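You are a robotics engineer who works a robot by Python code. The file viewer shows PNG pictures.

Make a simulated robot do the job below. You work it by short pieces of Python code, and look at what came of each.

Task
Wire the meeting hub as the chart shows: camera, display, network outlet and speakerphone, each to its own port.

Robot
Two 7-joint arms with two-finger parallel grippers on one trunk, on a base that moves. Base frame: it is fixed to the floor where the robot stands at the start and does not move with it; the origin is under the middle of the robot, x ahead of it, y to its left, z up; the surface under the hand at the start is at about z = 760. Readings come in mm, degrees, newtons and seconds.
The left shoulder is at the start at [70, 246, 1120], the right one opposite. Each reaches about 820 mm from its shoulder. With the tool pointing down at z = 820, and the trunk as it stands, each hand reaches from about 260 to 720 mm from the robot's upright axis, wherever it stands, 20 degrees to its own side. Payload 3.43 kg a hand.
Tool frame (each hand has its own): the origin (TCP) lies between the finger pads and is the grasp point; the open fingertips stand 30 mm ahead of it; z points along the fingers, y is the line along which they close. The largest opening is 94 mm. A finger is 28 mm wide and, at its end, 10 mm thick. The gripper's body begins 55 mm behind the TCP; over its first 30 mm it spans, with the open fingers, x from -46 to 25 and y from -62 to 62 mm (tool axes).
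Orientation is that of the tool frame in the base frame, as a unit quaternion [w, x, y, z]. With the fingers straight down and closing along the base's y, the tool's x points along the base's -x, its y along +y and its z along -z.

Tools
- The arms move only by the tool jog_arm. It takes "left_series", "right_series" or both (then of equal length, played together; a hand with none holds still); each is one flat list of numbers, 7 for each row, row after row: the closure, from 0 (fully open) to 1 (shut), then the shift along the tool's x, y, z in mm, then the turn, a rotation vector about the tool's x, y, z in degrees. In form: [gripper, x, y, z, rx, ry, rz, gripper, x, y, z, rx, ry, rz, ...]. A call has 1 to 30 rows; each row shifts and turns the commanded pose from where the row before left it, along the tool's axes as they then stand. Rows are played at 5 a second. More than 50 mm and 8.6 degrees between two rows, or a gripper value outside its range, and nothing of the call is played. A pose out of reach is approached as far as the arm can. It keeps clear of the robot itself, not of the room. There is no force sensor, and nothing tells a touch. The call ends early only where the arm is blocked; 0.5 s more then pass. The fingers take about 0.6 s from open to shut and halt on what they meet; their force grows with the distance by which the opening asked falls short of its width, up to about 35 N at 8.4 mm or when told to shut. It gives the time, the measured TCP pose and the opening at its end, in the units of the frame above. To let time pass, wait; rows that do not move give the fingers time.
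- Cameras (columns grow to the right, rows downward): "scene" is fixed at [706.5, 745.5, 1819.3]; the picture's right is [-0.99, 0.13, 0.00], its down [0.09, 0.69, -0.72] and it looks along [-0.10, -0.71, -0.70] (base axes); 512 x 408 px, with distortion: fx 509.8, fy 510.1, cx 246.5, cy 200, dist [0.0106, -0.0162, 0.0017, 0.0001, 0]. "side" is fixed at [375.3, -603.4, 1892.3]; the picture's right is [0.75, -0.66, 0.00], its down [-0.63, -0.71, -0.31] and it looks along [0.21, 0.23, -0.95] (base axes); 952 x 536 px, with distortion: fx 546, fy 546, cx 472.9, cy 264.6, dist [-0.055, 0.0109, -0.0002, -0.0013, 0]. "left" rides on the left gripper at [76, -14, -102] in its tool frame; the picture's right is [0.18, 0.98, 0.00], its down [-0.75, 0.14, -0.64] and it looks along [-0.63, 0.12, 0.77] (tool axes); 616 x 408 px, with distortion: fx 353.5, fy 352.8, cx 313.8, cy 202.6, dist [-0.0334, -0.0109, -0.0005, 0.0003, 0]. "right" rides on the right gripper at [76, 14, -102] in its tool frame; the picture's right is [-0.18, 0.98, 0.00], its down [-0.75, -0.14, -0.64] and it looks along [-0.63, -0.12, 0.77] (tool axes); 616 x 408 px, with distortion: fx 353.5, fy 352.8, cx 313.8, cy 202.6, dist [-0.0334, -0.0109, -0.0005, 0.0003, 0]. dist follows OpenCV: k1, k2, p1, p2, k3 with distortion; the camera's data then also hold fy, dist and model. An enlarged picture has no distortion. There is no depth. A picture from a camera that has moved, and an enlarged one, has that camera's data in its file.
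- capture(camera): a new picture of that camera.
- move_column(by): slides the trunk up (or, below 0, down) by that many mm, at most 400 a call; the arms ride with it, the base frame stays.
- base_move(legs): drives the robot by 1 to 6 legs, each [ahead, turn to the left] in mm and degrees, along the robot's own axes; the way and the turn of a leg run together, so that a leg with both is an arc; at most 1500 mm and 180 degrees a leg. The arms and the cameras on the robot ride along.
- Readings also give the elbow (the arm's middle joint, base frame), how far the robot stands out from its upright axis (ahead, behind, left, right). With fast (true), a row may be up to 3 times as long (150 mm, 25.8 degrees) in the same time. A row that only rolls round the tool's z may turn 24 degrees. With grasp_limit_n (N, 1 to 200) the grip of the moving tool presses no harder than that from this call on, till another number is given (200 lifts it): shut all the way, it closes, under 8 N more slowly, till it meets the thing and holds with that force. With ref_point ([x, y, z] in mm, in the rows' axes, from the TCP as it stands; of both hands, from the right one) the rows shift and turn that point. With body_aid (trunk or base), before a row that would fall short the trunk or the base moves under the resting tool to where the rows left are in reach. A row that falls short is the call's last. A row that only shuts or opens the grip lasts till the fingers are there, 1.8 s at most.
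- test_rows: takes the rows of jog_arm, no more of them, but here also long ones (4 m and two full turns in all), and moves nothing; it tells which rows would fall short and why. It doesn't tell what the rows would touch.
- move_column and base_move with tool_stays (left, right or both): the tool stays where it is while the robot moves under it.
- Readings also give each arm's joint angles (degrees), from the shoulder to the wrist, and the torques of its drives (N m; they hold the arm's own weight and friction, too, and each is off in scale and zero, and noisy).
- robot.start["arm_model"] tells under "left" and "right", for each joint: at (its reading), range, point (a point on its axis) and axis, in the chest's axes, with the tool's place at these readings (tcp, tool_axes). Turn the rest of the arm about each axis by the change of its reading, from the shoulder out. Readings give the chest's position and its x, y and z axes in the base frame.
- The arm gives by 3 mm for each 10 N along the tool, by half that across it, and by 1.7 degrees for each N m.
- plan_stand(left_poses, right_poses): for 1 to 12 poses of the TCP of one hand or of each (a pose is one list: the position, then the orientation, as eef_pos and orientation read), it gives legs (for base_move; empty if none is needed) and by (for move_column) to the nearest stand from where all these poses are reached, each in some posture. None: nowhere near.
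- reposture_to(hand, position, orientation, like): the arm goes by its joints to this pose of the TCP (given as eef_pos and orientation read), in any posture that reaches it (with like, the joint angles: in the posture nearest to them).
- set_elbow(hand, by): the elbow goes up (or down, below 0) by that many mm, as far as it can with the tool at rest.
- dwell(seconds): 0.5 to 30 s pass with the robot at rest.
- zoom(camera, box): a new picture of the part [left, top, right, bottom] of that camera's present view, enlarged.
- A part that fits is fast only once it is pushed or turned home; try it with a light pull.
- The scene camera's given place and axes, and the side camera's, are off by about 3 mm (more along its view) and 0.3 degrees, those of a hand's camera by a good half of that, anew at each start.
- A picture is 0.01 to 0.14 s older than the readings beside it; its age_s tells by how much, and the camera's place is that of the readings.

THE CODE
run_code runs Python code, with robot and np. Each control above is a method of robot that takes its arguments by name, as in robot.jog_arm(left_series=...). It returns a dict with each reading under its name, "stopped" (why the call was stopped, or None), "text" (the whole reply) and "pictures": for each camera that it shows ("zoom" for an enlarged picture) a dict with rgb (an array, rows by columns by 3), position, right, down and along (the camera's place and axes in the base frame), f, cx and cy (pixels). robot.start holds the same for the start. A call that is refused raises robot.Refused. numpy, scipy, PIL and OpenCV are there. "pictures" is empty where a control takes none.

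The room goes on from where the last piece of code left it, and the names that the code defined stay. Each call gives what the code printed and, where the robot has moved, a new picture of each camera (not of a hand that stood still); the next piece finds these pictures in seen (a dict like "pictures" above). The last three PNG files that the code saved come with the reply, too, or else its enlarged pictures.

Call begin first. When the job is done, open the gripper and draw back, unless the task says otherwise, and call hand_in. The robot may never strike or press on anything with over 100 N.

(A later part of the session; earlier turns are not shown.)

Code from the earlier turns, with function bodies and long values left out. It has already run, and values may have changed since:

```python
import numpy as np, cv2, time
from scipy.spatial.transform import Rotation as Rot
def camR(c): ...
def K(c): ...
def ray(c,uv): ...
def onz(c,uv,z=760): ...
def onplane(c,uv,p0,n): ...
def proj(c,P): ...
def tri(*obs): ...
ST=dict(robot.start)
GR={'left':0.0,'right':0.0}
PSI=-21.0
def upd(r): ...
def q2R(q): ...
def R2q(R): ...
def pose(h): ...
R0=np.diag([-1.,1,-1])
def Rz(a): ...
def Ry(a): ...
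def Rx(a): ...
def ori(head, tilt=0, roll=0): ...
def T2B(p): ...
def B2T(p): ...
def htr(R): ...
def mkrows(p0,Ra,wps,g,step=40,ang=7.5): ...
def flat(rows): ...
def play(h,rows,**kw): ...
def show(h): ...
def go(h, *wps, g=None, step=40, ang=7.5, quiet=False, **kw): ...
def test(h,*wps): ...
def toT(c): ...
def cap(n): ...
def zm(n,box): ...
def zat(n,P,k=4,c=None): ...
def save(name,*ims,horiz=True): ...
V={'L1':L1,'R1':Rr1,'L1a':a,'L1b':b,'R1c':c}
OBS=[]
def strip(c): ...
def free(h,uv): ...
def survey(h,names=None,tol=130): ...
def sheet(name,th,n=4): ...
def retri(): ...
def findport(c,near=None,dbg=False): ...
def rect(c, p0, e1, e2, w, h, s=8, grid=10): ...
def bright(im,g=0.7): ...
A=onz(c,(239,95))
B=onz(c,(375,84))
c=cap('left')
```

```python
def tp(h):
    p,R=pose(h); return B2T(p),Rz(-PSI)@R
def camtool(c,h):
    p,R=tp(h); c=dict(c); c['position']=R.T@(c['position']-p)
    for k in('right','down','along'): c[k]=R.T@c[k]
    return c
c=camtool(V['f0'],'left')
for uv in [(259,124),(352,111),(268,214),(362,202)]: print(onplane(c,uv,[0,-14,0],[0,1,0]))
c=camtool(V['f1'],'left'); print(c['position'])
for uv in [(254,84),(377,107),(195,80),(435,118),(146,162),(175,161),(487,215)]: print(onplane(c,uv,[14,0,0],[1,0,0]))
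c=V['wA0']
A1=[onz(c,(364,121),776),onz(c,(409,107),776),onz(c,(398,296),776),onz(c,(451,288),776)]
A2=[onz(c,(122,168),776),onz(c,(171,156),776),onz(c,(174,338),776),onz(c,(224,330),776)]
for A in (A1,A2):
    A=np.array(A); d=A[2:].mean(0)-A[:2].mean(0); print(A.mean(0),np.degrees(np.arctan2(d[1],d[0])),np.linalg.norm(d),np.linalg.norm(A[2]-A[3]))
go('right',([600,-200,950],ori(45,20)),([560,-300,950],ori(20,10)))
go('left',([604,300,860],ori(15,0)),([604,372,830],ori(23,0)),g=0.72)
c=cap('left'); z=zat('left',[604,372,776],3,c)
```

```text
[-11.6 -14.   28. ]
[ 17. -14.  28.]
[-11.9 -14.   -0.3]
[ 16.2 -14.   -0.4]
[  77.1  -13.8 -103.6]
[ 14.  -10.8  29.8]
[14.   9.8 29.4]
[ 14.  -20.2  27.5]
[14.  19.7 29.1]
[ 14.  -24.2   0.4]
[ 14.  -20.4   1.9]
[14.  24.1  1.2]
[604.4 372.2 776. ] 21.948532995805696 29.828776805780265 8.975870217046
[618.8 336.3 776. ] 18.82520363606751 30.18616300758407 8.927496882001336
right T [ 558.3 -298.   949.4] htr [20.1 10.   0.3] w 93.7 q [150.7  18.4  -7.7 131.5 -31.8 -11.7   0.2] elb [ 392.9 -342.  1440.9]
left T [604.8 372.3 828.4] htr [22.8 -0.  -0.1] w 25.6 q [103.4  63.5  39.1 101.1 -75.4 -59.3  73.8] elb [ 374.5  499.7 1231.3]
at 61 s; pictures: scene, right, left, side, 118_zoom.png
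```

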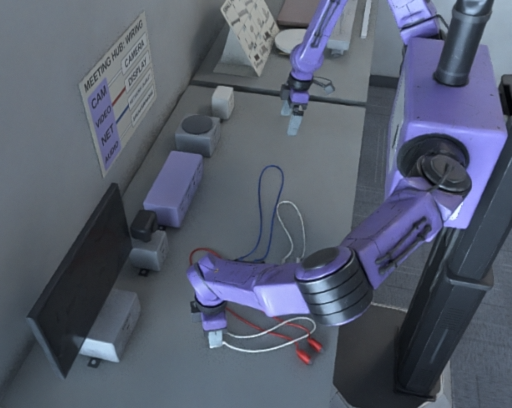

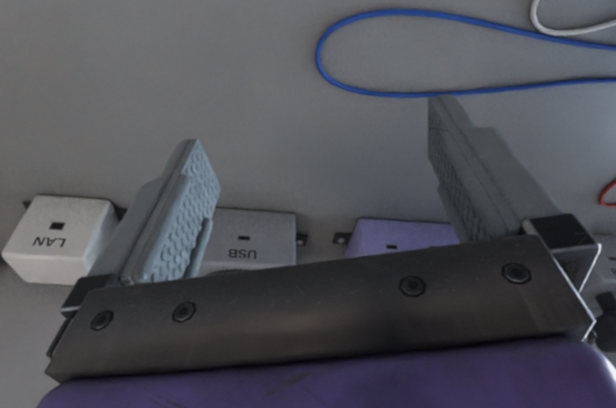

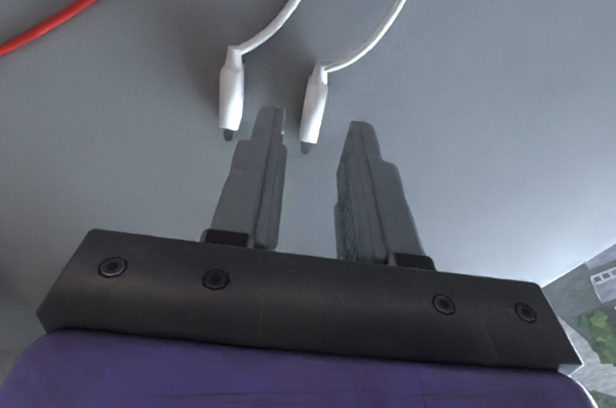

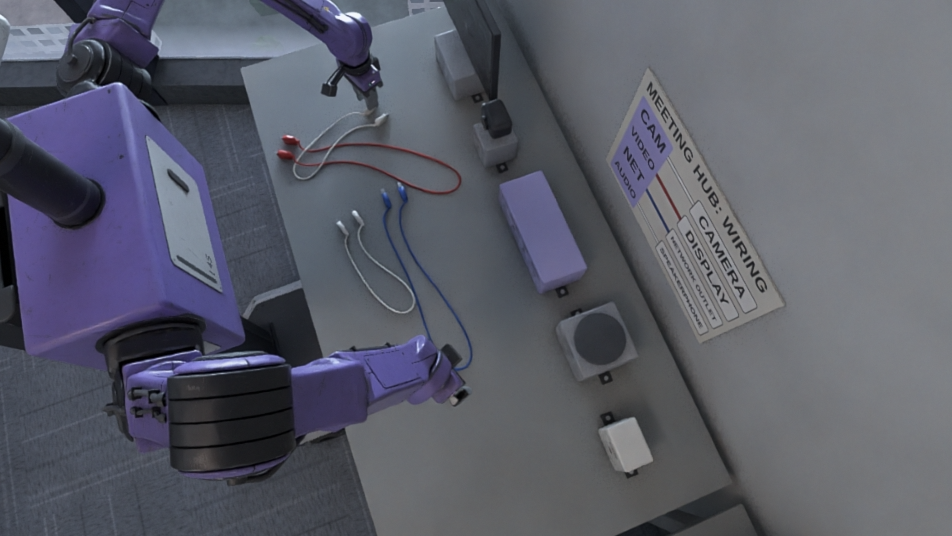

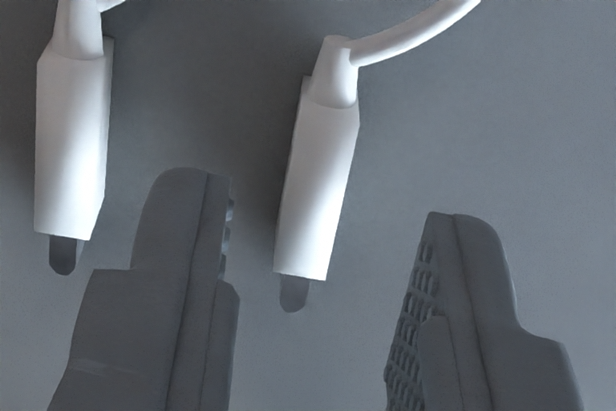

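```python
print(camtool(c,'left')['position'], camR(camtool(c,'left')).round(4).tolist())
def RT(R): return Rz(-PSI)@R
def at(P,R,off=(0,0,30)): return (np.array(P,float)-RT(R)@np.array(off,float),R)
def grip(h,g,n=1,**kw):
    GR[h]=g; r=upd(robot.jog_arm(**{h+'_series':flat([[g,0,0,0,0,0,0]]*n)},**kw)); return ST[h+'_width']
go('left',at([604,372,767.5],ori(22)),step=15)
print(grip('left',1.0,2))
go('left',at([604,372,800],ori(22)),step=15)
c=cap('left'); z=zat('left',[604,372,800],3,c)
print(camtool(c,'left')['position'], camR(camtool(c,'left')).round(4).tolist())
```

```text
[  76.9  -12.7 -102.5] [[0.1832, -0.7543, -0.6305], [0.9831, 0.1396, 0.1186], [-0.0015, -0.6416, 0.7671]]
left T [604.6 372.9 797.7] htr [22.  -0.2  0. ] w 25.6 q [ 98.7  59.9  38.8  97.3 -76.4 -54.   71.6] elb [ 389.3  486.  1219.8]
7.8
left T [605.1 372.3 830.1] htr [21.9  0.   0.3] w 7.8 q [105.1  63.3  38.  102.1 -75.3 -60.   74.1] elb [ 376.2  499.3 1230.8]
[  78.1  -14.6 -104.2] [[0.1854, -0.7534, -0.6309], [0.9827, 0.1419, 0.1193], [-0.0004, -0.6421, 0.7667]]
at 64 s; pictures: scene, left, side, 124_zoom.png
```

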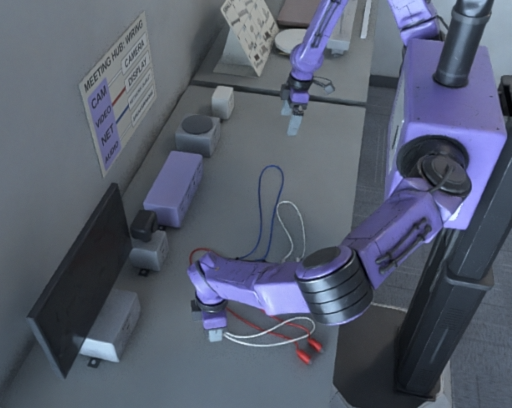

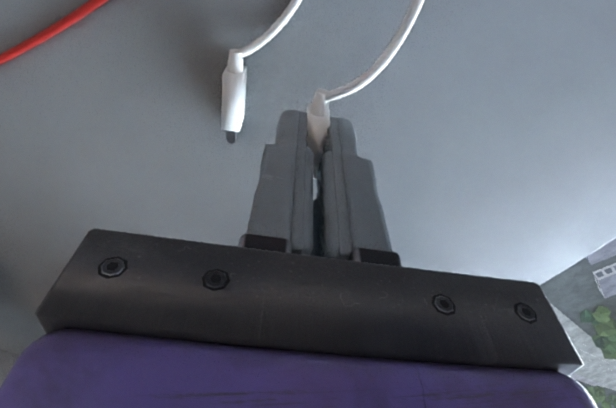

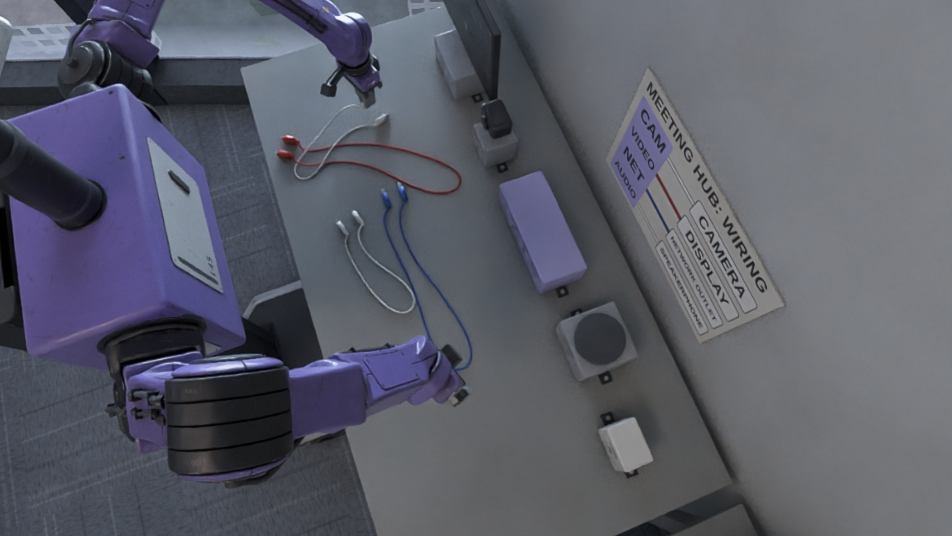

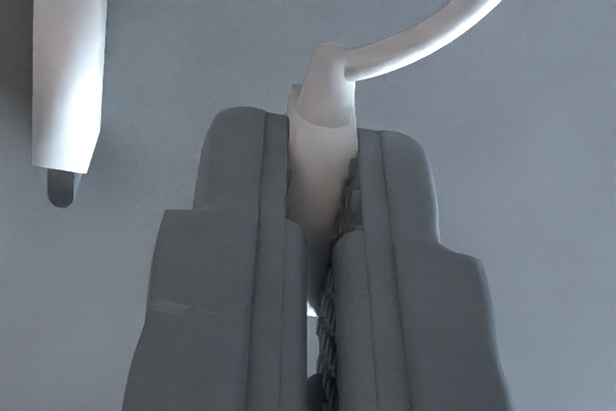

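```python
test('left',at([660,400,800],ori(0)),at([660,400,785],ori(0,0,45)))
go('left',at([660,400,800],ori(0)),at([660,400,785],ori(0,0,45)),step=25)
c=cap('left'); z=zat('left',[630,400,785],2,c)
z=zat('side',[560,360,770],4)
```

```text
every row is in reach
left T [657.6 377.8 808.2] htr [ 0.4  0.2 45. ] w 7.8 q [ 94.4  26.1  30.8  82.5 -78.7 -86.1  89.9] elb [ 496.7  361.7 1209. ]
at 66 s; pictures: scene, left, side, 129_zoom.png, 131_zoom.png
```

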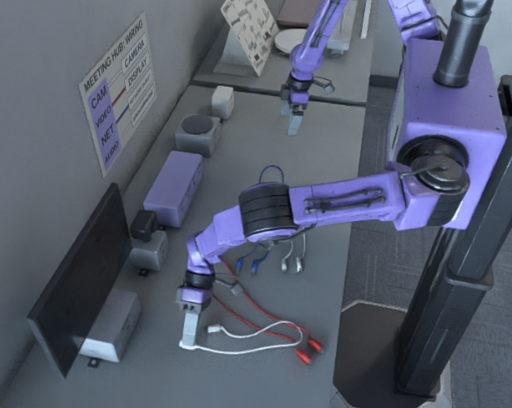

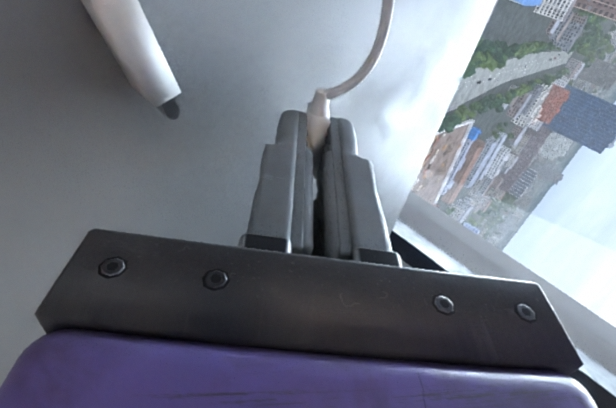

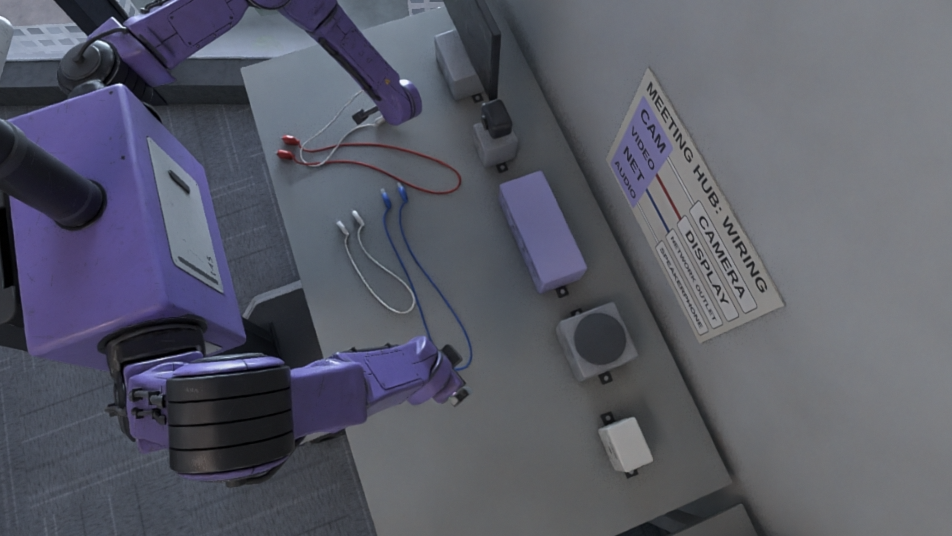

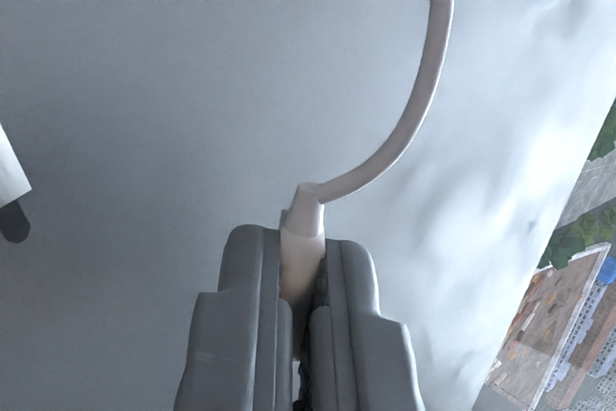

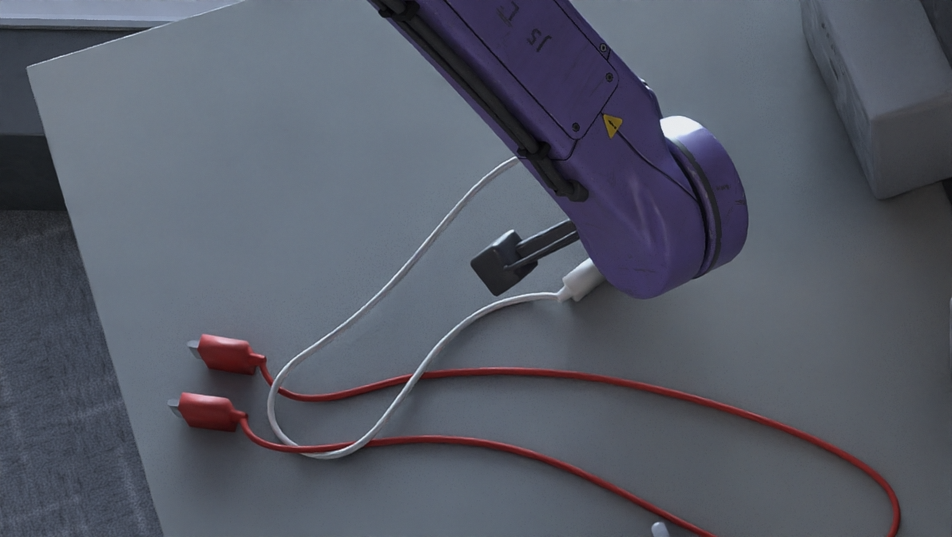

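```python
R=ori(0,0,45)
go('left',at([660,400,772.5],R),step=10)
print(grip('left',0.85,1))
z=zat('left',[660,400,770],3)
go('left',at([660,400,772.5],R,(0,0,50)),step=8)
z=zat('left',[660,400,770],3)
go('left',at([660,398,810],ori(0,0,30)),at([660,398,810],ori(0,10)))
z=zat('left',[650,398,765],2.5)
```

```text
left T [660.7 380.1 793.2] htr [-0.3  0.  45. ] w 7.8 q [ 92.   24.9  30.7  79.6 -79.5 -84.4  88.9] elb [ 499.7  355.5 1202.9]
13.5
left T [660.3 367.1 807.6] htr [ 0.1  0.2 45. ] w 14.0 q [ 94.5  24.2  30.7  82.  -77.  -86.4  90.4] elb [ 499.2  354.  1212.7]
left T [655.4 397.2 840.2] htr [-0.1 10.  -0. ] w 14.0 q [105.2  63.5  38.8  96.8 -80.5 -50.7  46.9] elb [ 376.4  498.3 1232. ]
at 71 s; pictures: scene, left, side, 136_zoom.png, 139_zoom.png, 142_zoom.png
```

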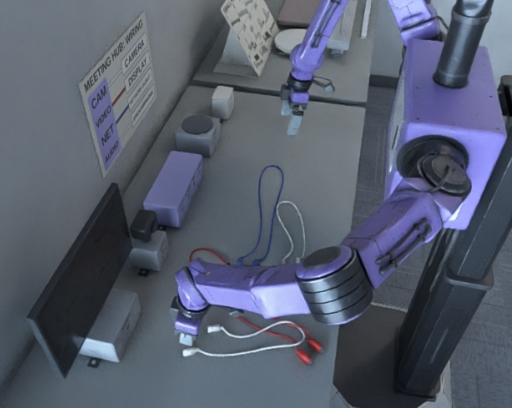

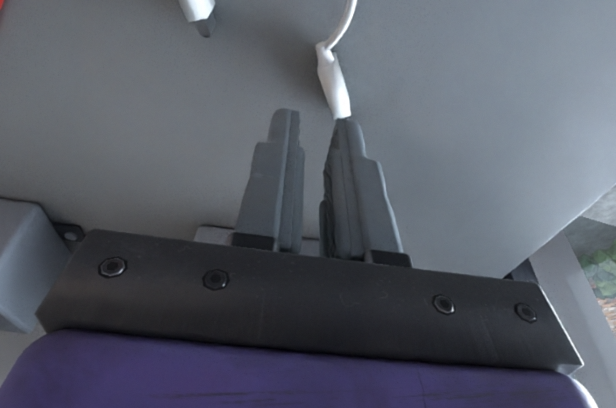

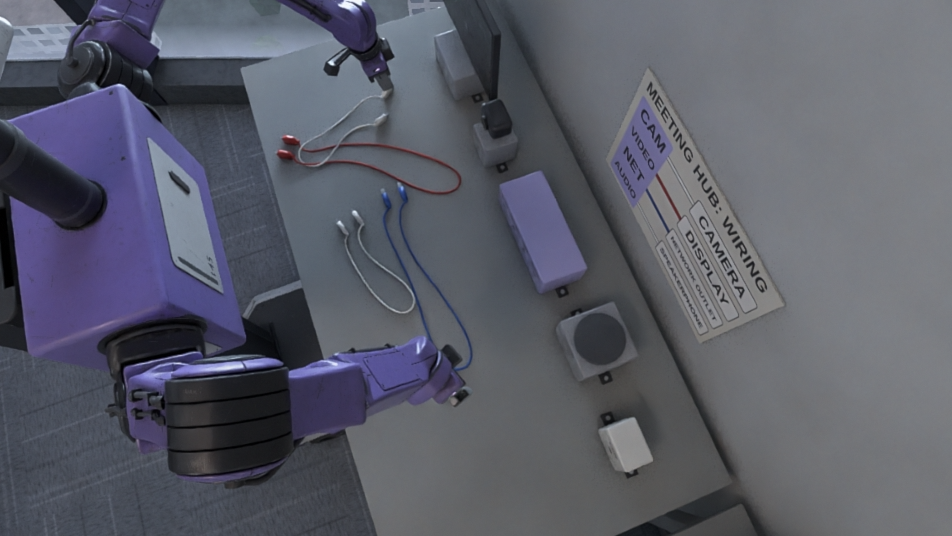

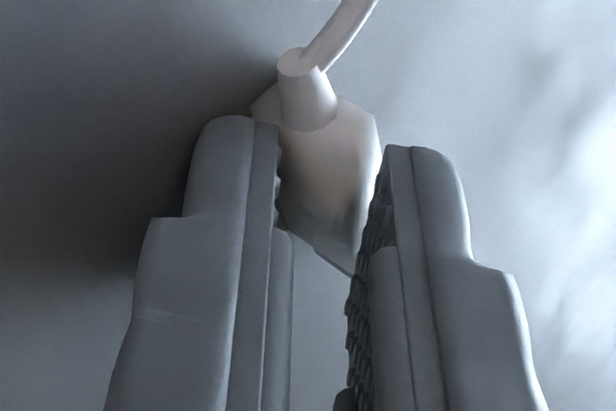

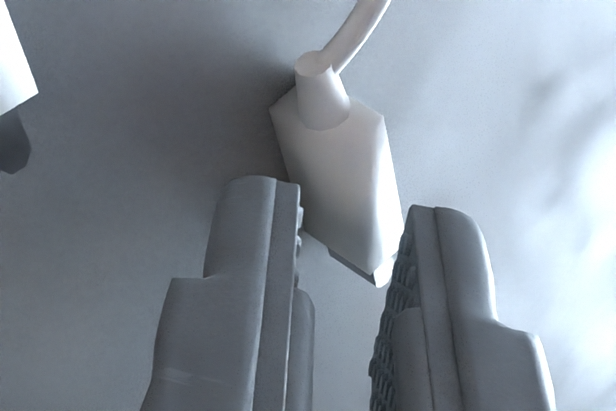

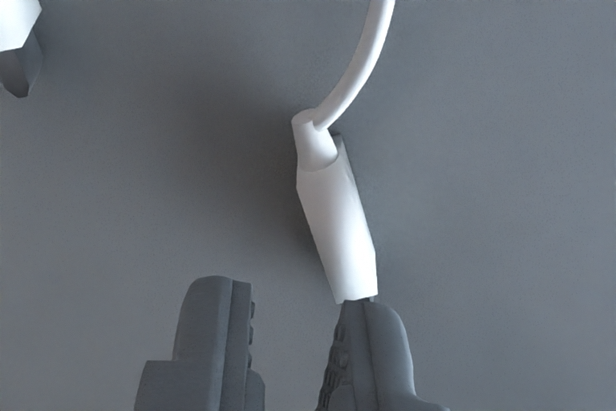

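```python
CMD={h:tp(h) for h in('left','right')}
def Rerr(A,B): return np.degrees(Rot.from_matrix(B@A.T).as_rotvec())
def blend(h,a=0.3):
    p,R=CMD[h]; pm,Rm=tp(h); e=pm-p; er=Rerr(R,Rm)
    if np.linalg.norm(e)>5 or np.linalg.norm(er)>2: print('reset',h,e,er); a=1
    CMD[h]=(p+a*e,Rot.from_rotvec(np.radians(er)*a).as_matrix()@R); return e,er
def go(h,*wps,g=None,step=40,ang=7.5,quiet=False,a=0.3,**kw):
    if g is not None: GR[h]=g
    p0,Ra=CMD[h]; W=[(np.array(p,float),RT(R)) for p,R in wps]
    r=play(h,mkrows(p0,Ra,W,GR[h],step,ang),**kw)
    CMD[h]=W[-1]; e,er=blend(h,a)
    if not quiet: show(h); print('   err',e,er)
    return r
def rel(h,d=(0,0,0),rv=(0,0,0),off=(0,0,0),step=5,ang=3,quiet=False,**kw):
    # shift by d and turn by rv (table axes) about the tool point off
    p0,Ra=CMD[h]; Rb=Rot.from_rotvec(np.radians(rv)).as_matrix()@Ra; off=np.array(off,float)
    p1=p0+Ra@off+np.array(d,float)-Rb@off
    r=play(h,mkrows(p0,Ra,[(p1,Rb)],GR[h],step,ang),**kw); CMD[h]=(p1,Rb)
    pm,Rm=tp(h)
    if not quiet: print(h,'cmd',p1,'err',pm-p1,Rerr(Rb,Rm),'w',ST[h+'_width'])
    return r
def topmap(name='map.png',z=765):
    c=cap('side'); im=rect(c,[640,0,z],[0,-1,0],[1,0,0],1240,640,1,grid=0); im=bright(im,0.8).copy()
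    for u in range(400,1000,100):
        for w in range(-600,700,100):
            cv2.drawMarker(im,(620-w,320-(u-640)),(255,255,0),cv2.MARKER_CROSS,6,1)
        cv2.putText(im,str(u),(0,320-(u-640)-4),0,0.4,(255,255,0),1)
    for w in range(-600,700,100): cv2.putText(im,str(w),(620-w-14,635),0,0.4,(255,255,0),1)
    save(name,im)
go('left',([640,430,900],ori(0,0)),([560,500,950],ori(0,0)),g=0.7)
go('right',([540,-480,950],ori(0,0)))
topmap()
```

```text
left T [559.9 498.9 950.6] htr [ 0.3 -0.1 -0.2] w 27.6 q [126.7  96.9  43.1 106.4 -66.9 -97.6  41.5] elb [ 230.   536.  1193.5]
   err [-0.1 -1.1  0.6] [-0.2  0.1  0.3]
right T [ 540.5 -479.   950.2] htr [0.4 0.1 0.1] w 93.7 q [155.1  36.2 -26.6 113.  -24.1 -36.4  -2.4] elb [ 351.1 -425.3 1411.2]
   err [0.5 1.  0.2] [ 0.1 -0.1  0.4]
at 75 s; pictures: scene, right, left, side, map.png
```

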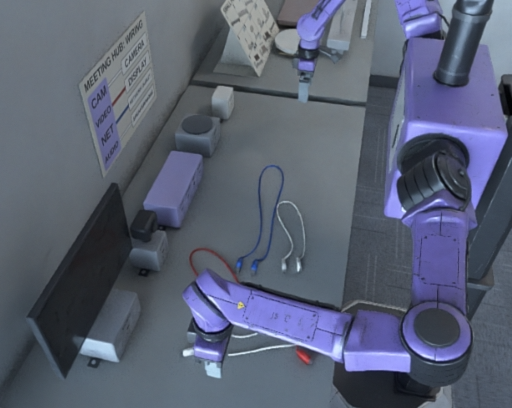

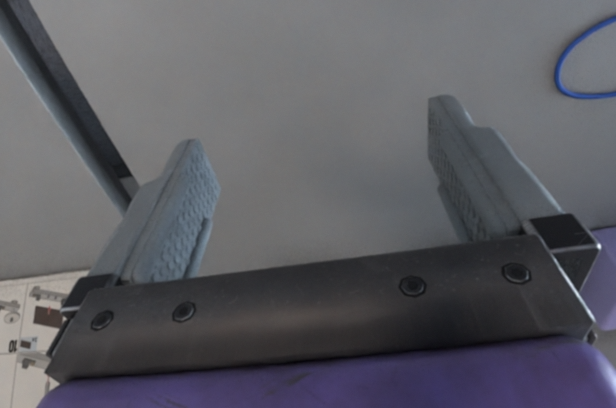

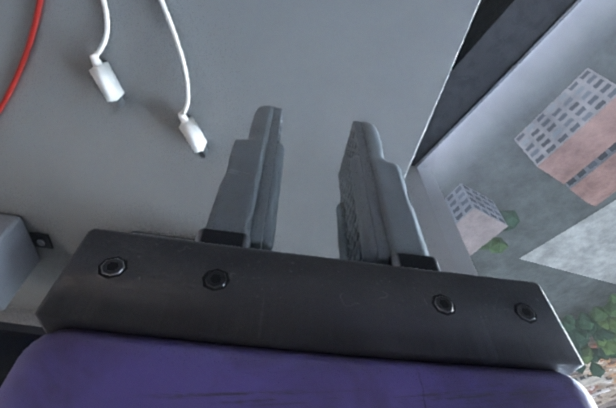

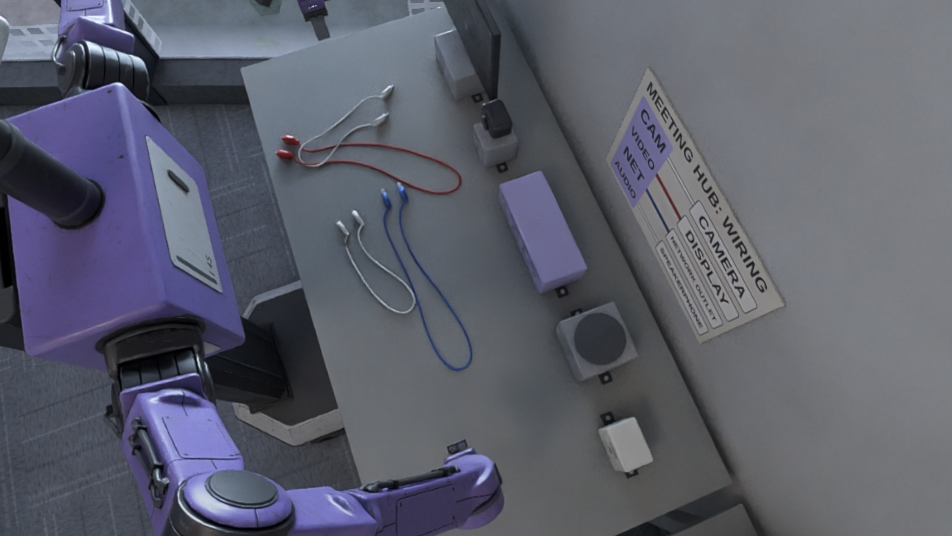

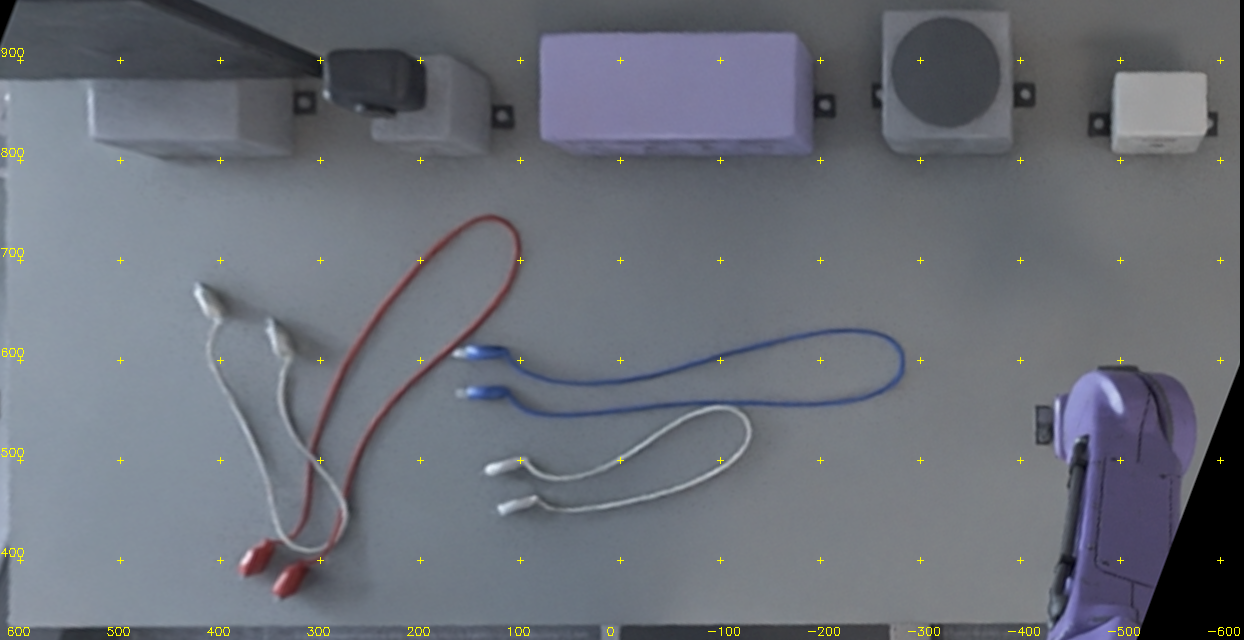

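```python
c=V['b1']
for a,b in [((247,15),(393,38)),((228,208),(353,226))]:
    A=onz(c,a);B=onz(c,b); d=B-A; print(A,B,np.degrees(np.arctan2(d[1],d[0])))
go('left',([600,200,900],ori(20,0)))
test('left',([606,152,850],ori(91)),([606,152,795],ori(91)),([606,152,880],ori(91)),([640,20,880],ori(0,0,-45)))
test('right',([600,-100,900],ori(0,15,45)),([610,-20,880],ori(0,15,45)),([700,-102,850],ori(0,15)),([775,-102,827],ori(0,15)),([775,-533,827],ori(0,15)))
```

```text
[562.6 118.7 760. ] [561.2 146.3 760. ] 92.85891008686644
[602.5 120.2 760. ] [601.3 148.3 760. ] 92.57895274502906
left T [600.7 199.8 899.9] htr [20.2 -0.1 -0.1] w 27.6 q [108.9  44.8  46.2 113.2 -70.3 -67.1 101.2] elb [ 445.   437.1 1269.1]
   err [ 0.7 -0.2 -0.1] [-0.1  0.1  0.2]
every row is in reach
every row is in reach
at 77 s; pictures: scene, left, side
```

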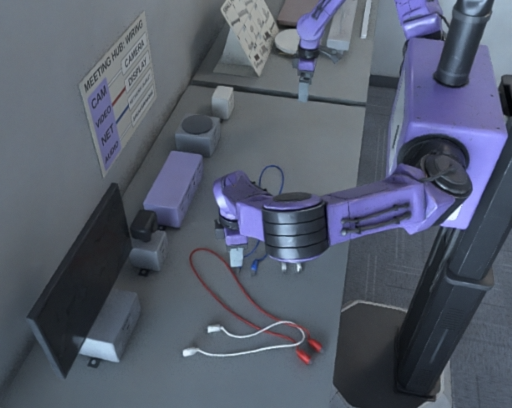

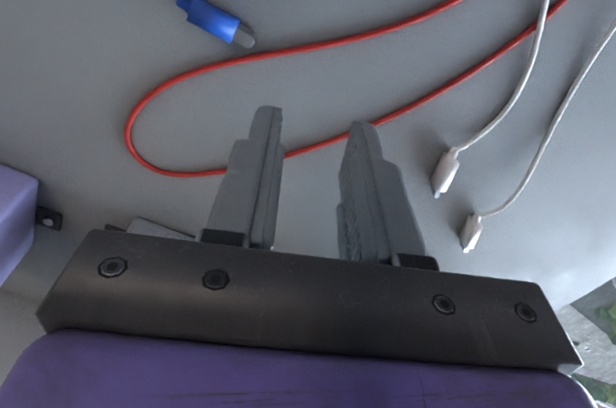

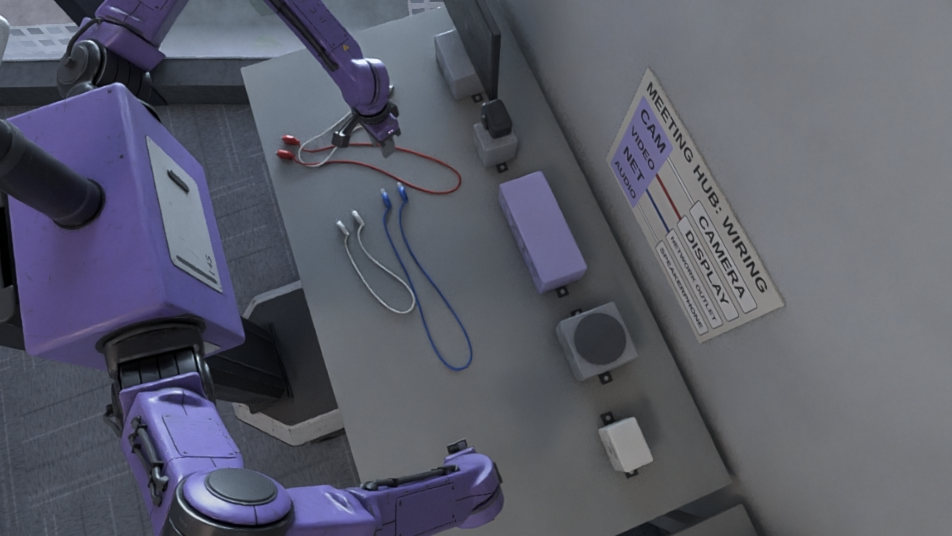

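```python
go('left',at([607,150,795],ori(92.5)),g=0.7)
c=cap('left'); z=zat('left',[600,138,772],3,c); V['z']=z
```

```text
left T [606.8 150.4 825.5] htr [92.4  0.2 -0.1] w 27.6 q [106.7  19.9  32.7 101.9 -68.6 -43.8 172.3] elb [ 499.   331.1 1275.3]
   err [-0.2  0.4  0.5] [ 0.2 -0.1 -0.1]
at 80 s; pictures: scene, left, side, 154_zoom.png
```

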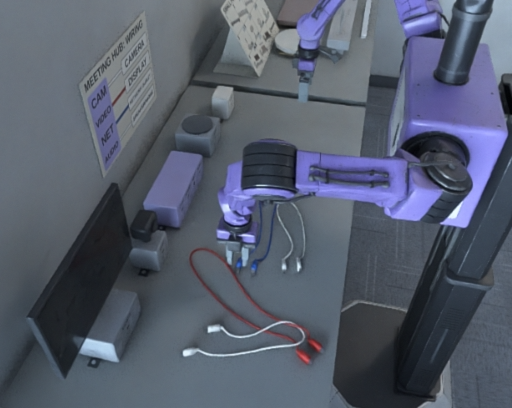

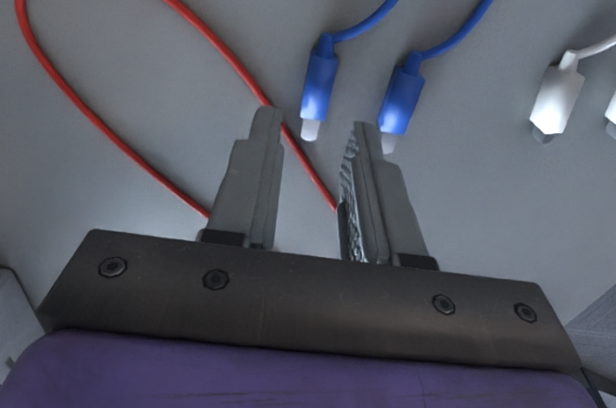

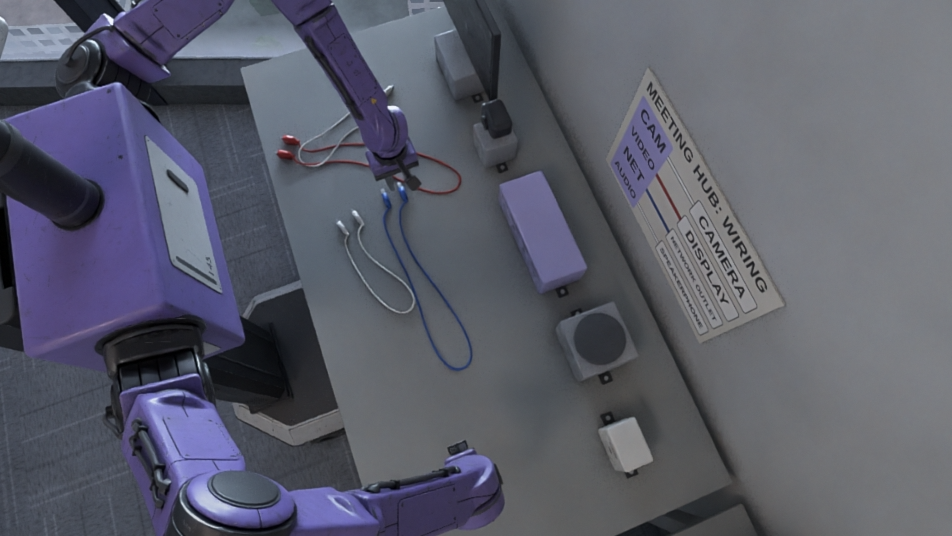

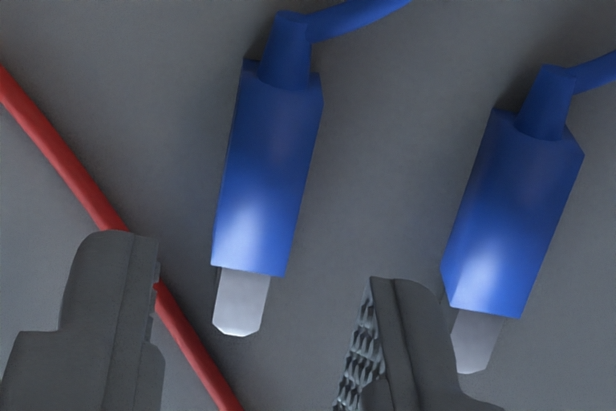

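```python
def orth(M):
    U,_,Vt=np.linalg.svd(M); return U@Vt
ML=orth(np.array([[0.1843,0.9829,0],[-0.7541,0.1414,-0.6414],[-0.6304,0.1182,0.7672]]).T)
MR=orth(np.array([[-0.1843,0.9829,0],[-0.7541,-0.1414,-0.6414],[-0.6304,-0.1182,0.7672]]).T)
HE={'left':(np.array([76.,-14,-102]),ML),'right':(np.array([76.,14,-102]),MR)}
def hc(c,h,P=None):
    p,R=P or CMD[h]; t,M=HE[h]; c=dict(c); c['position']=p+R@t; A=R@M
    c['right'],c['down'],c['along']=A[:,0],A[:,1],A[:,2]; return c
def tc(c,h): return hc(c,h,(np.zeros(3),np.eye(3)))
def look(h,P,k=4):
    c=hc(dict(robot.start['pictures'][h]),h); return hc(zat(h,P,k,c),h)
DIM={'blue':dict(W=15.,T=12.,w=11.7,t=8.,l=12.),'white':dict(W=16.,T=9.,w=12.,t=4.5,l=9.),'red':dict(W=21.,T=11.,w=14.,t=4.5,l=9.)}
def boxe(x0,x1,y,z):
    C=np.array([[x,a*y,b*z] for x in(x0,x1) for a,b in((1,1),(1,-1),(-1,-1),(-1,1))])
    return [(C[i],C[j]) for i,j in[(0,1),(1,2),(2,3),(3,0),(4,5),(5,6),(6,7),(7,4),(0,4),(1,5),(2,6),(3,7)]]
def drawplug(c,P,R,kind,im=None,col=(255,255,0)):
    d=DIM[kind]; im=(c['rgb'] if im is None else im).copy()
    for a,b in boxe(-28,0,d['W']/2,d['T']/2)+boxe(0,d['l'],d['w']/2,d['t']/2):
        u=proj(c,[P+R@a,P+R@b]); cv2.line(im,tuple(np.round(u[0]*16).astype(int).tolist()),tuple(np.round(u[1]*16).astype(int).tolist()),col,1,cv2.LINE_AA,4)
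    return im
def edgeR(head): return Rz(head)@Rx(-90)   # plug on edge: its Z (bend side) to its left, its Y down
z=hc(V['z'],'left'); print(z['position']-V['z']['position'])
b=V['b1']
print('front top far',tri((z,(211,264)),(b,(343,307))))
print('rear top far',tri((z,(239,90)),(b,(218,289))))
for H in(774,775,776):
    A=np.array([onz(z,p,H) for p in[(211,264),(285,277),(323,102)]]); print(H,A[:2].mean(0),np.linalg.norm(A[0]-A[1]),np.linalg.norm(A[1]-A[2]),np.degrees(np.arctan2(*(A[1]-A[2])[1::-1])))
print(onz(z,(244,58),760),onz(z,(236,335),771))
P=np.array([onz(z,p,775) for p in[(211,264),(285,277)]]).mean(0)-[0,0,7.5]
save('a.png',drawplug(z,P,edgeR(92.5),'blue'),drawplug(b,P,edgeR(92.5),'blue'))
```

```text
[ 0.6  1.3 -1.2]
front top far (array([613.3, 149.1, 774.1]), [0.5, 0.5])
rear top far (array([614.6, 121.6, 774. ]), [1.1, 1.1])
774 [607.4 149.5 774. ] 11.967346258916704 27.75503025639523 92.97498476173955
775 [607.5 149.  775. ] 11.889172085225136 27.57372635583635 92.97498476173946
776 [607.6 148.5 776. ] 11.810997911533454 27.392422455277522 92.9749847617394
[614.4 122.2 760. ] [606.4 163.  771. ]
at 80 s; pictures: a.png
```

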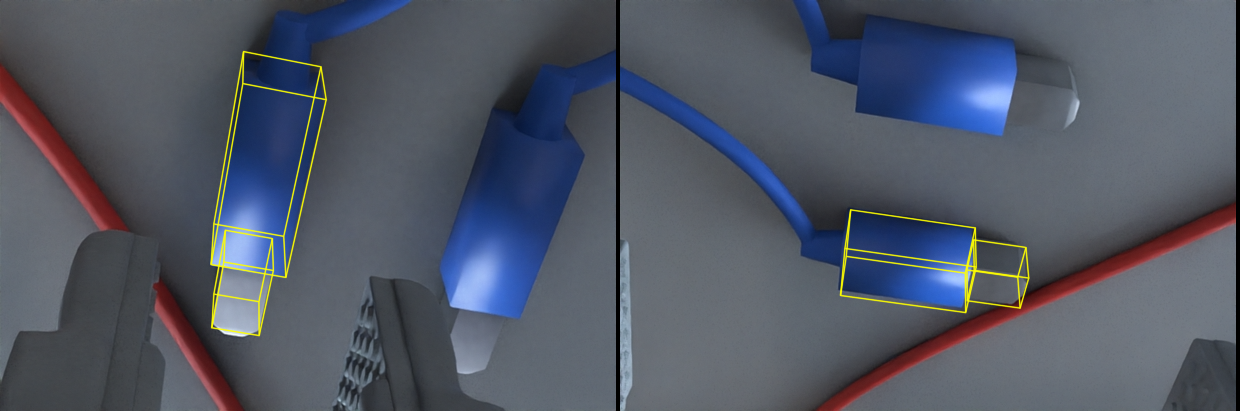

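```python
DIM['blue'].update(W=14.,l=13.)
INH={}
def pick(h,P,head,ztip,xg=5,rev=False,g0=None):
    # P: centre of the body's front face
    d=np.array([np.cos(np.radians(head)),np.sin(np.radians(head)),0]); G=np.array(P)+xg*d; R=ori(head-180 if rev else head)
    go(h,at([G[0],G[1],790],R),quiet=True,g=g0); go(h,at([G[0],G[1],ztip],R),step=10)
    w=grip(h,1.0,2); p,Rt=CMD[h]
    INH[h]=(Rt.T@(np.array(P)-p),Rt.T@edgeR(head)); print('width',w,'in hand',INH[h][0])
    rel(h,[0,0,45],step=15)
def plugpose(h):
    p,R=CMD[h]; return p+R@INH[h][0],R@INH[h][1]
def forplug(h,P,Rp):
    R=Rp@INH[h][1].T; return (np.array(P,float)-R@INH[h][0],Rz(PSI)@R)
pick('left',[607.4,149.4,767],93,766)
z=look('left',plugpose('left')[0]+[0,-15,0],4); save('a.png',z,drawplug(z,*plugpose('left'),'blue'))
```

```text
left T [606.7 154.  796.3] htr [92.9  0.1 -0.1] w 27.6 q [106.1  13.6  26.6  98.9 -65.4 -35.5 168.6] elb [ 511.2  302.5 1268.1]
   err [-0.4 -0.3  0.3] [ 0.1 -0.1 -0.1]
width 10.8 in hand [ 4.9 -0.1 29.1]
left cmd [607.  154.3 841.1] err [-0.9 -0.6  0.8] [ 0.1 -0.  -0.1] w 10.8
at 83 s; pictures: scene, left, side, a.png
```

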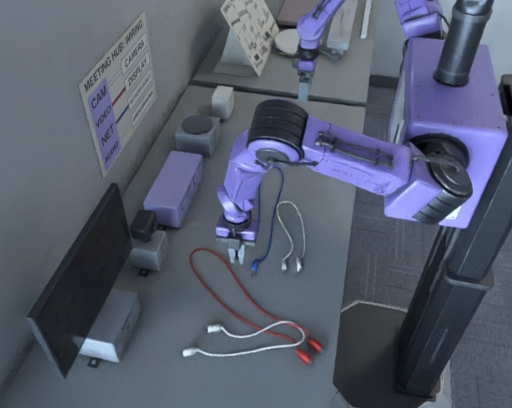

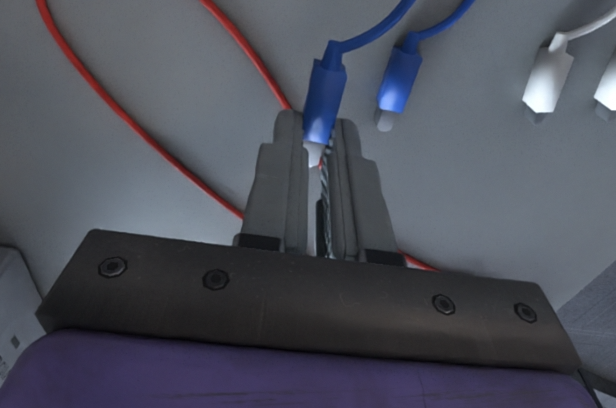

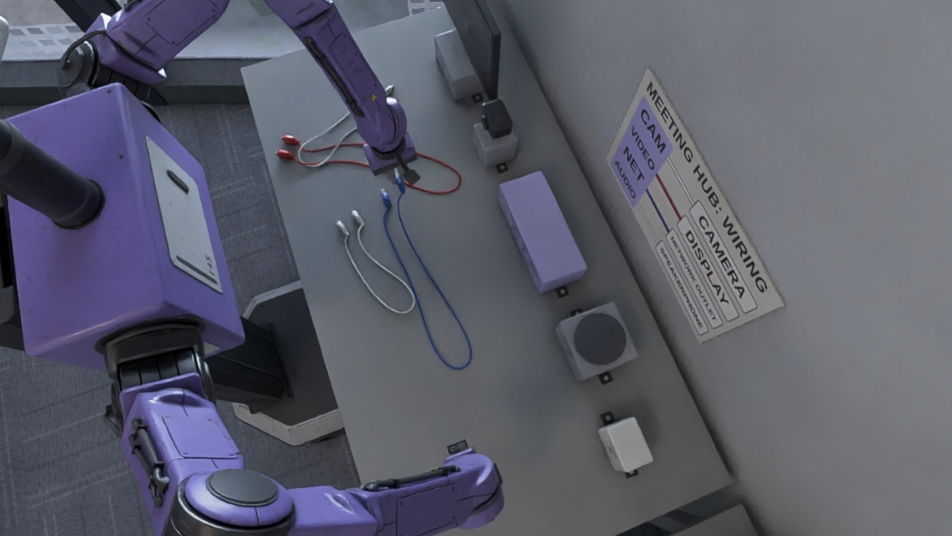

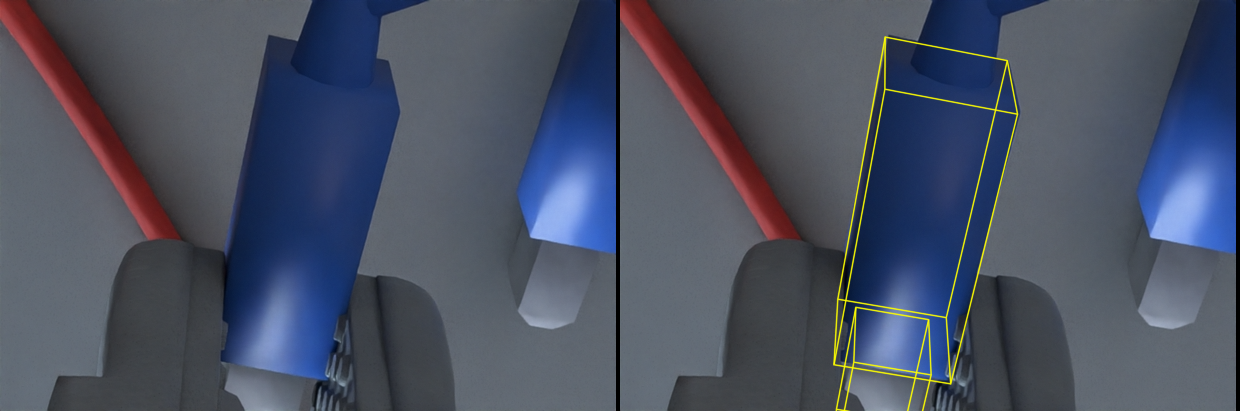

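```python
HP=np.array([660.,-20,850])
go('left',forplug('left',[640,100,850],edgeR(45)),forplug('left',HP,Rx(-135)),step=30)
def takepose(hA,back=0,xg=-27,tilt=15,zg=22,dy=0):
    P,Rp=plugpose(hA)
    up=Rp[:,2]*np.sign(Rp[2,2]); X=Rp[:,0]; F=np.array([X,np.cross(up,X),up]).T
    R=F@Ry(-tilt)@R0
    return (P+xg*X+back*up+dy*F[:,1]-R@np.array([0,0,zg]),Rz(PSI)@R)
test('right',([600,-200,930],ori(0,15,30)),takepose('left',60),takepose('left',0))
go('right',([600,-200,930],ori(0,15,30)),takepose('left',70),takepose('left',35),g=0.68,step=30)
P,Rp=plugpose('left')
zr=look('right',P-15*Rp[:,0],3); zl=look('left',P-15*Rp[:,0],2)
save('a.png',drawplug(zr,P,Rp,'blue'),drawplug(zl,P,Rp,'blue'))
```

```text
left T [664.9   1.  869.5] htr [  0.4  -0.3 -45.3] w 10.8 q [ 76.7  31.8  72.6  86.  -46.5 -37.7  36.8] elb [ 480.9  377.7 1149.5]
   err [ 0.   0.3 -1. ] [-0.3  0.2  0.2]
every row is in reach
right T [626.2 -59.8 889.6] htr [ 0.5 15.4 44.7] w 30.3 q [103.7  37.6  38.8 111.4 -17.3   1.6  -2.6] elb [ 471.2 -406.2 1252. ]
   err [-1.2 -0.2 -0. ] [-0.2 -0.4  0.2]
at 91 s; pictures: scene, right, left, side, a.png
```

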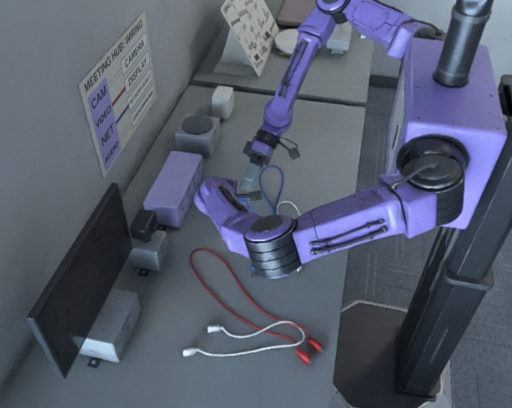

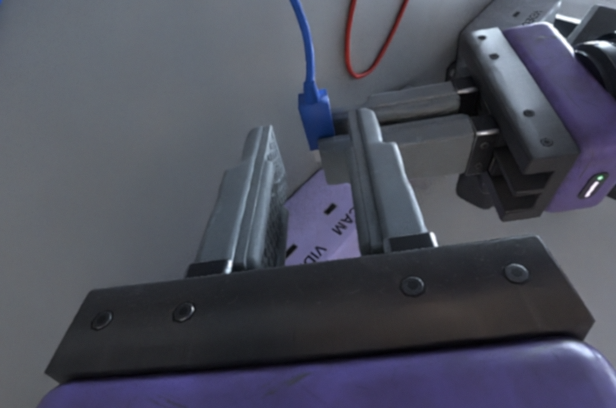

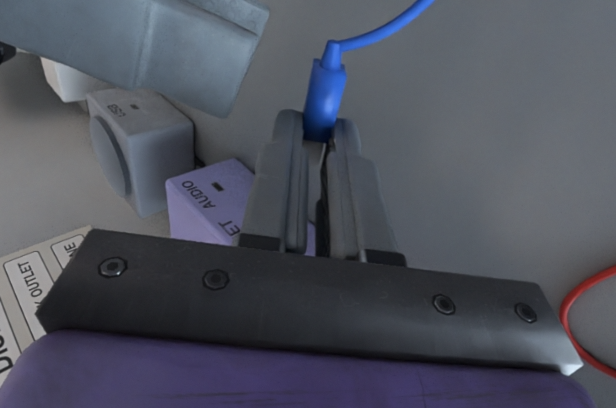

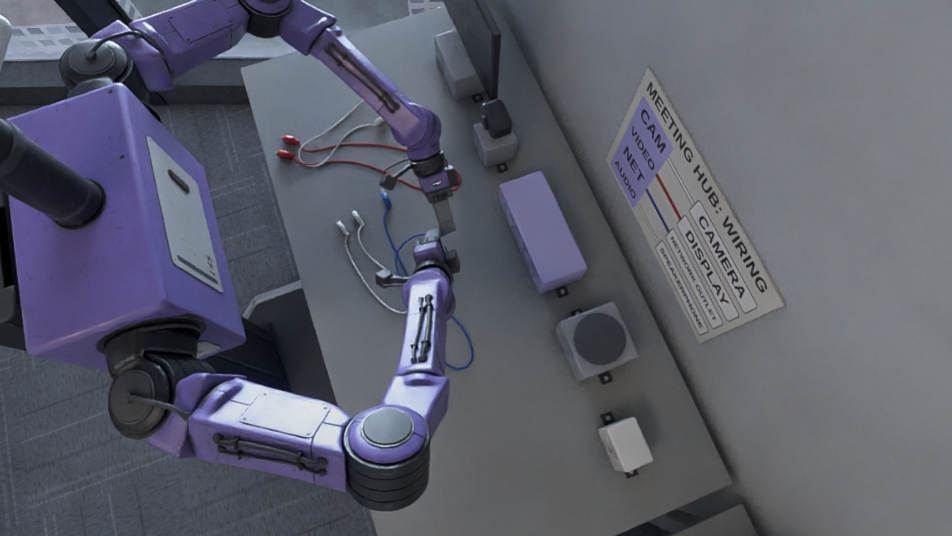

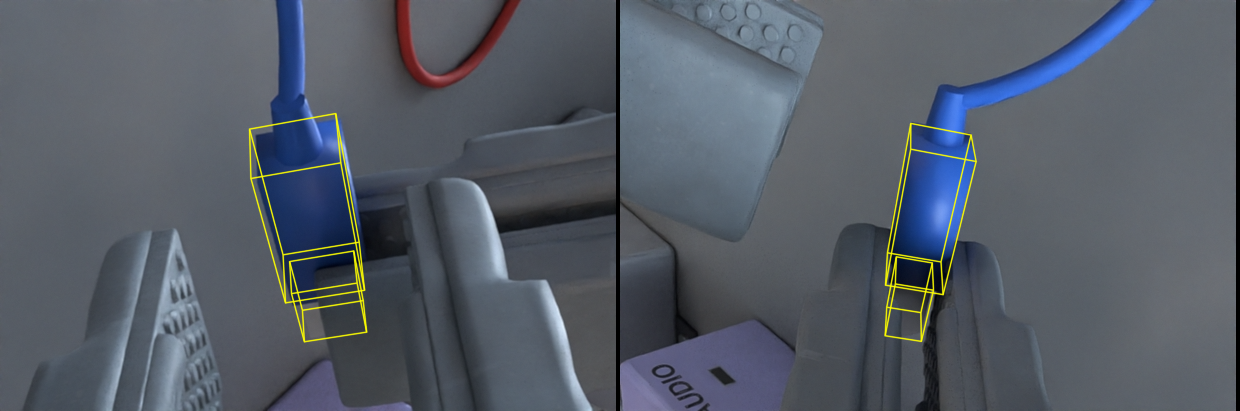

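```python
go('right',takepose('left',0,dy=0.4),step=8)
P,Rp=plugpose('left')
zr=look('right',P-15*Rp[:,0],3); zl=look('left',P-15*Rp[:,0],3)
save('a.png',drawplug(zr,P,Rp,'blue'),drawplug(zl,P,Rp,'blue'))
```

```text
right T [625.8 -34.1 865.3] htr [ 0.6 15.5 44.8] w 30.3 q [ 97.9  33.   41.5 107.4 -18.1   4.8  -3.2] elb [ 487.1 -383.5 1232.4]
   err [-1.6  0.6  0.2] [-0.1 -0.4  0.2]
at 92 s; pictures: scene, right, side, a.png
```

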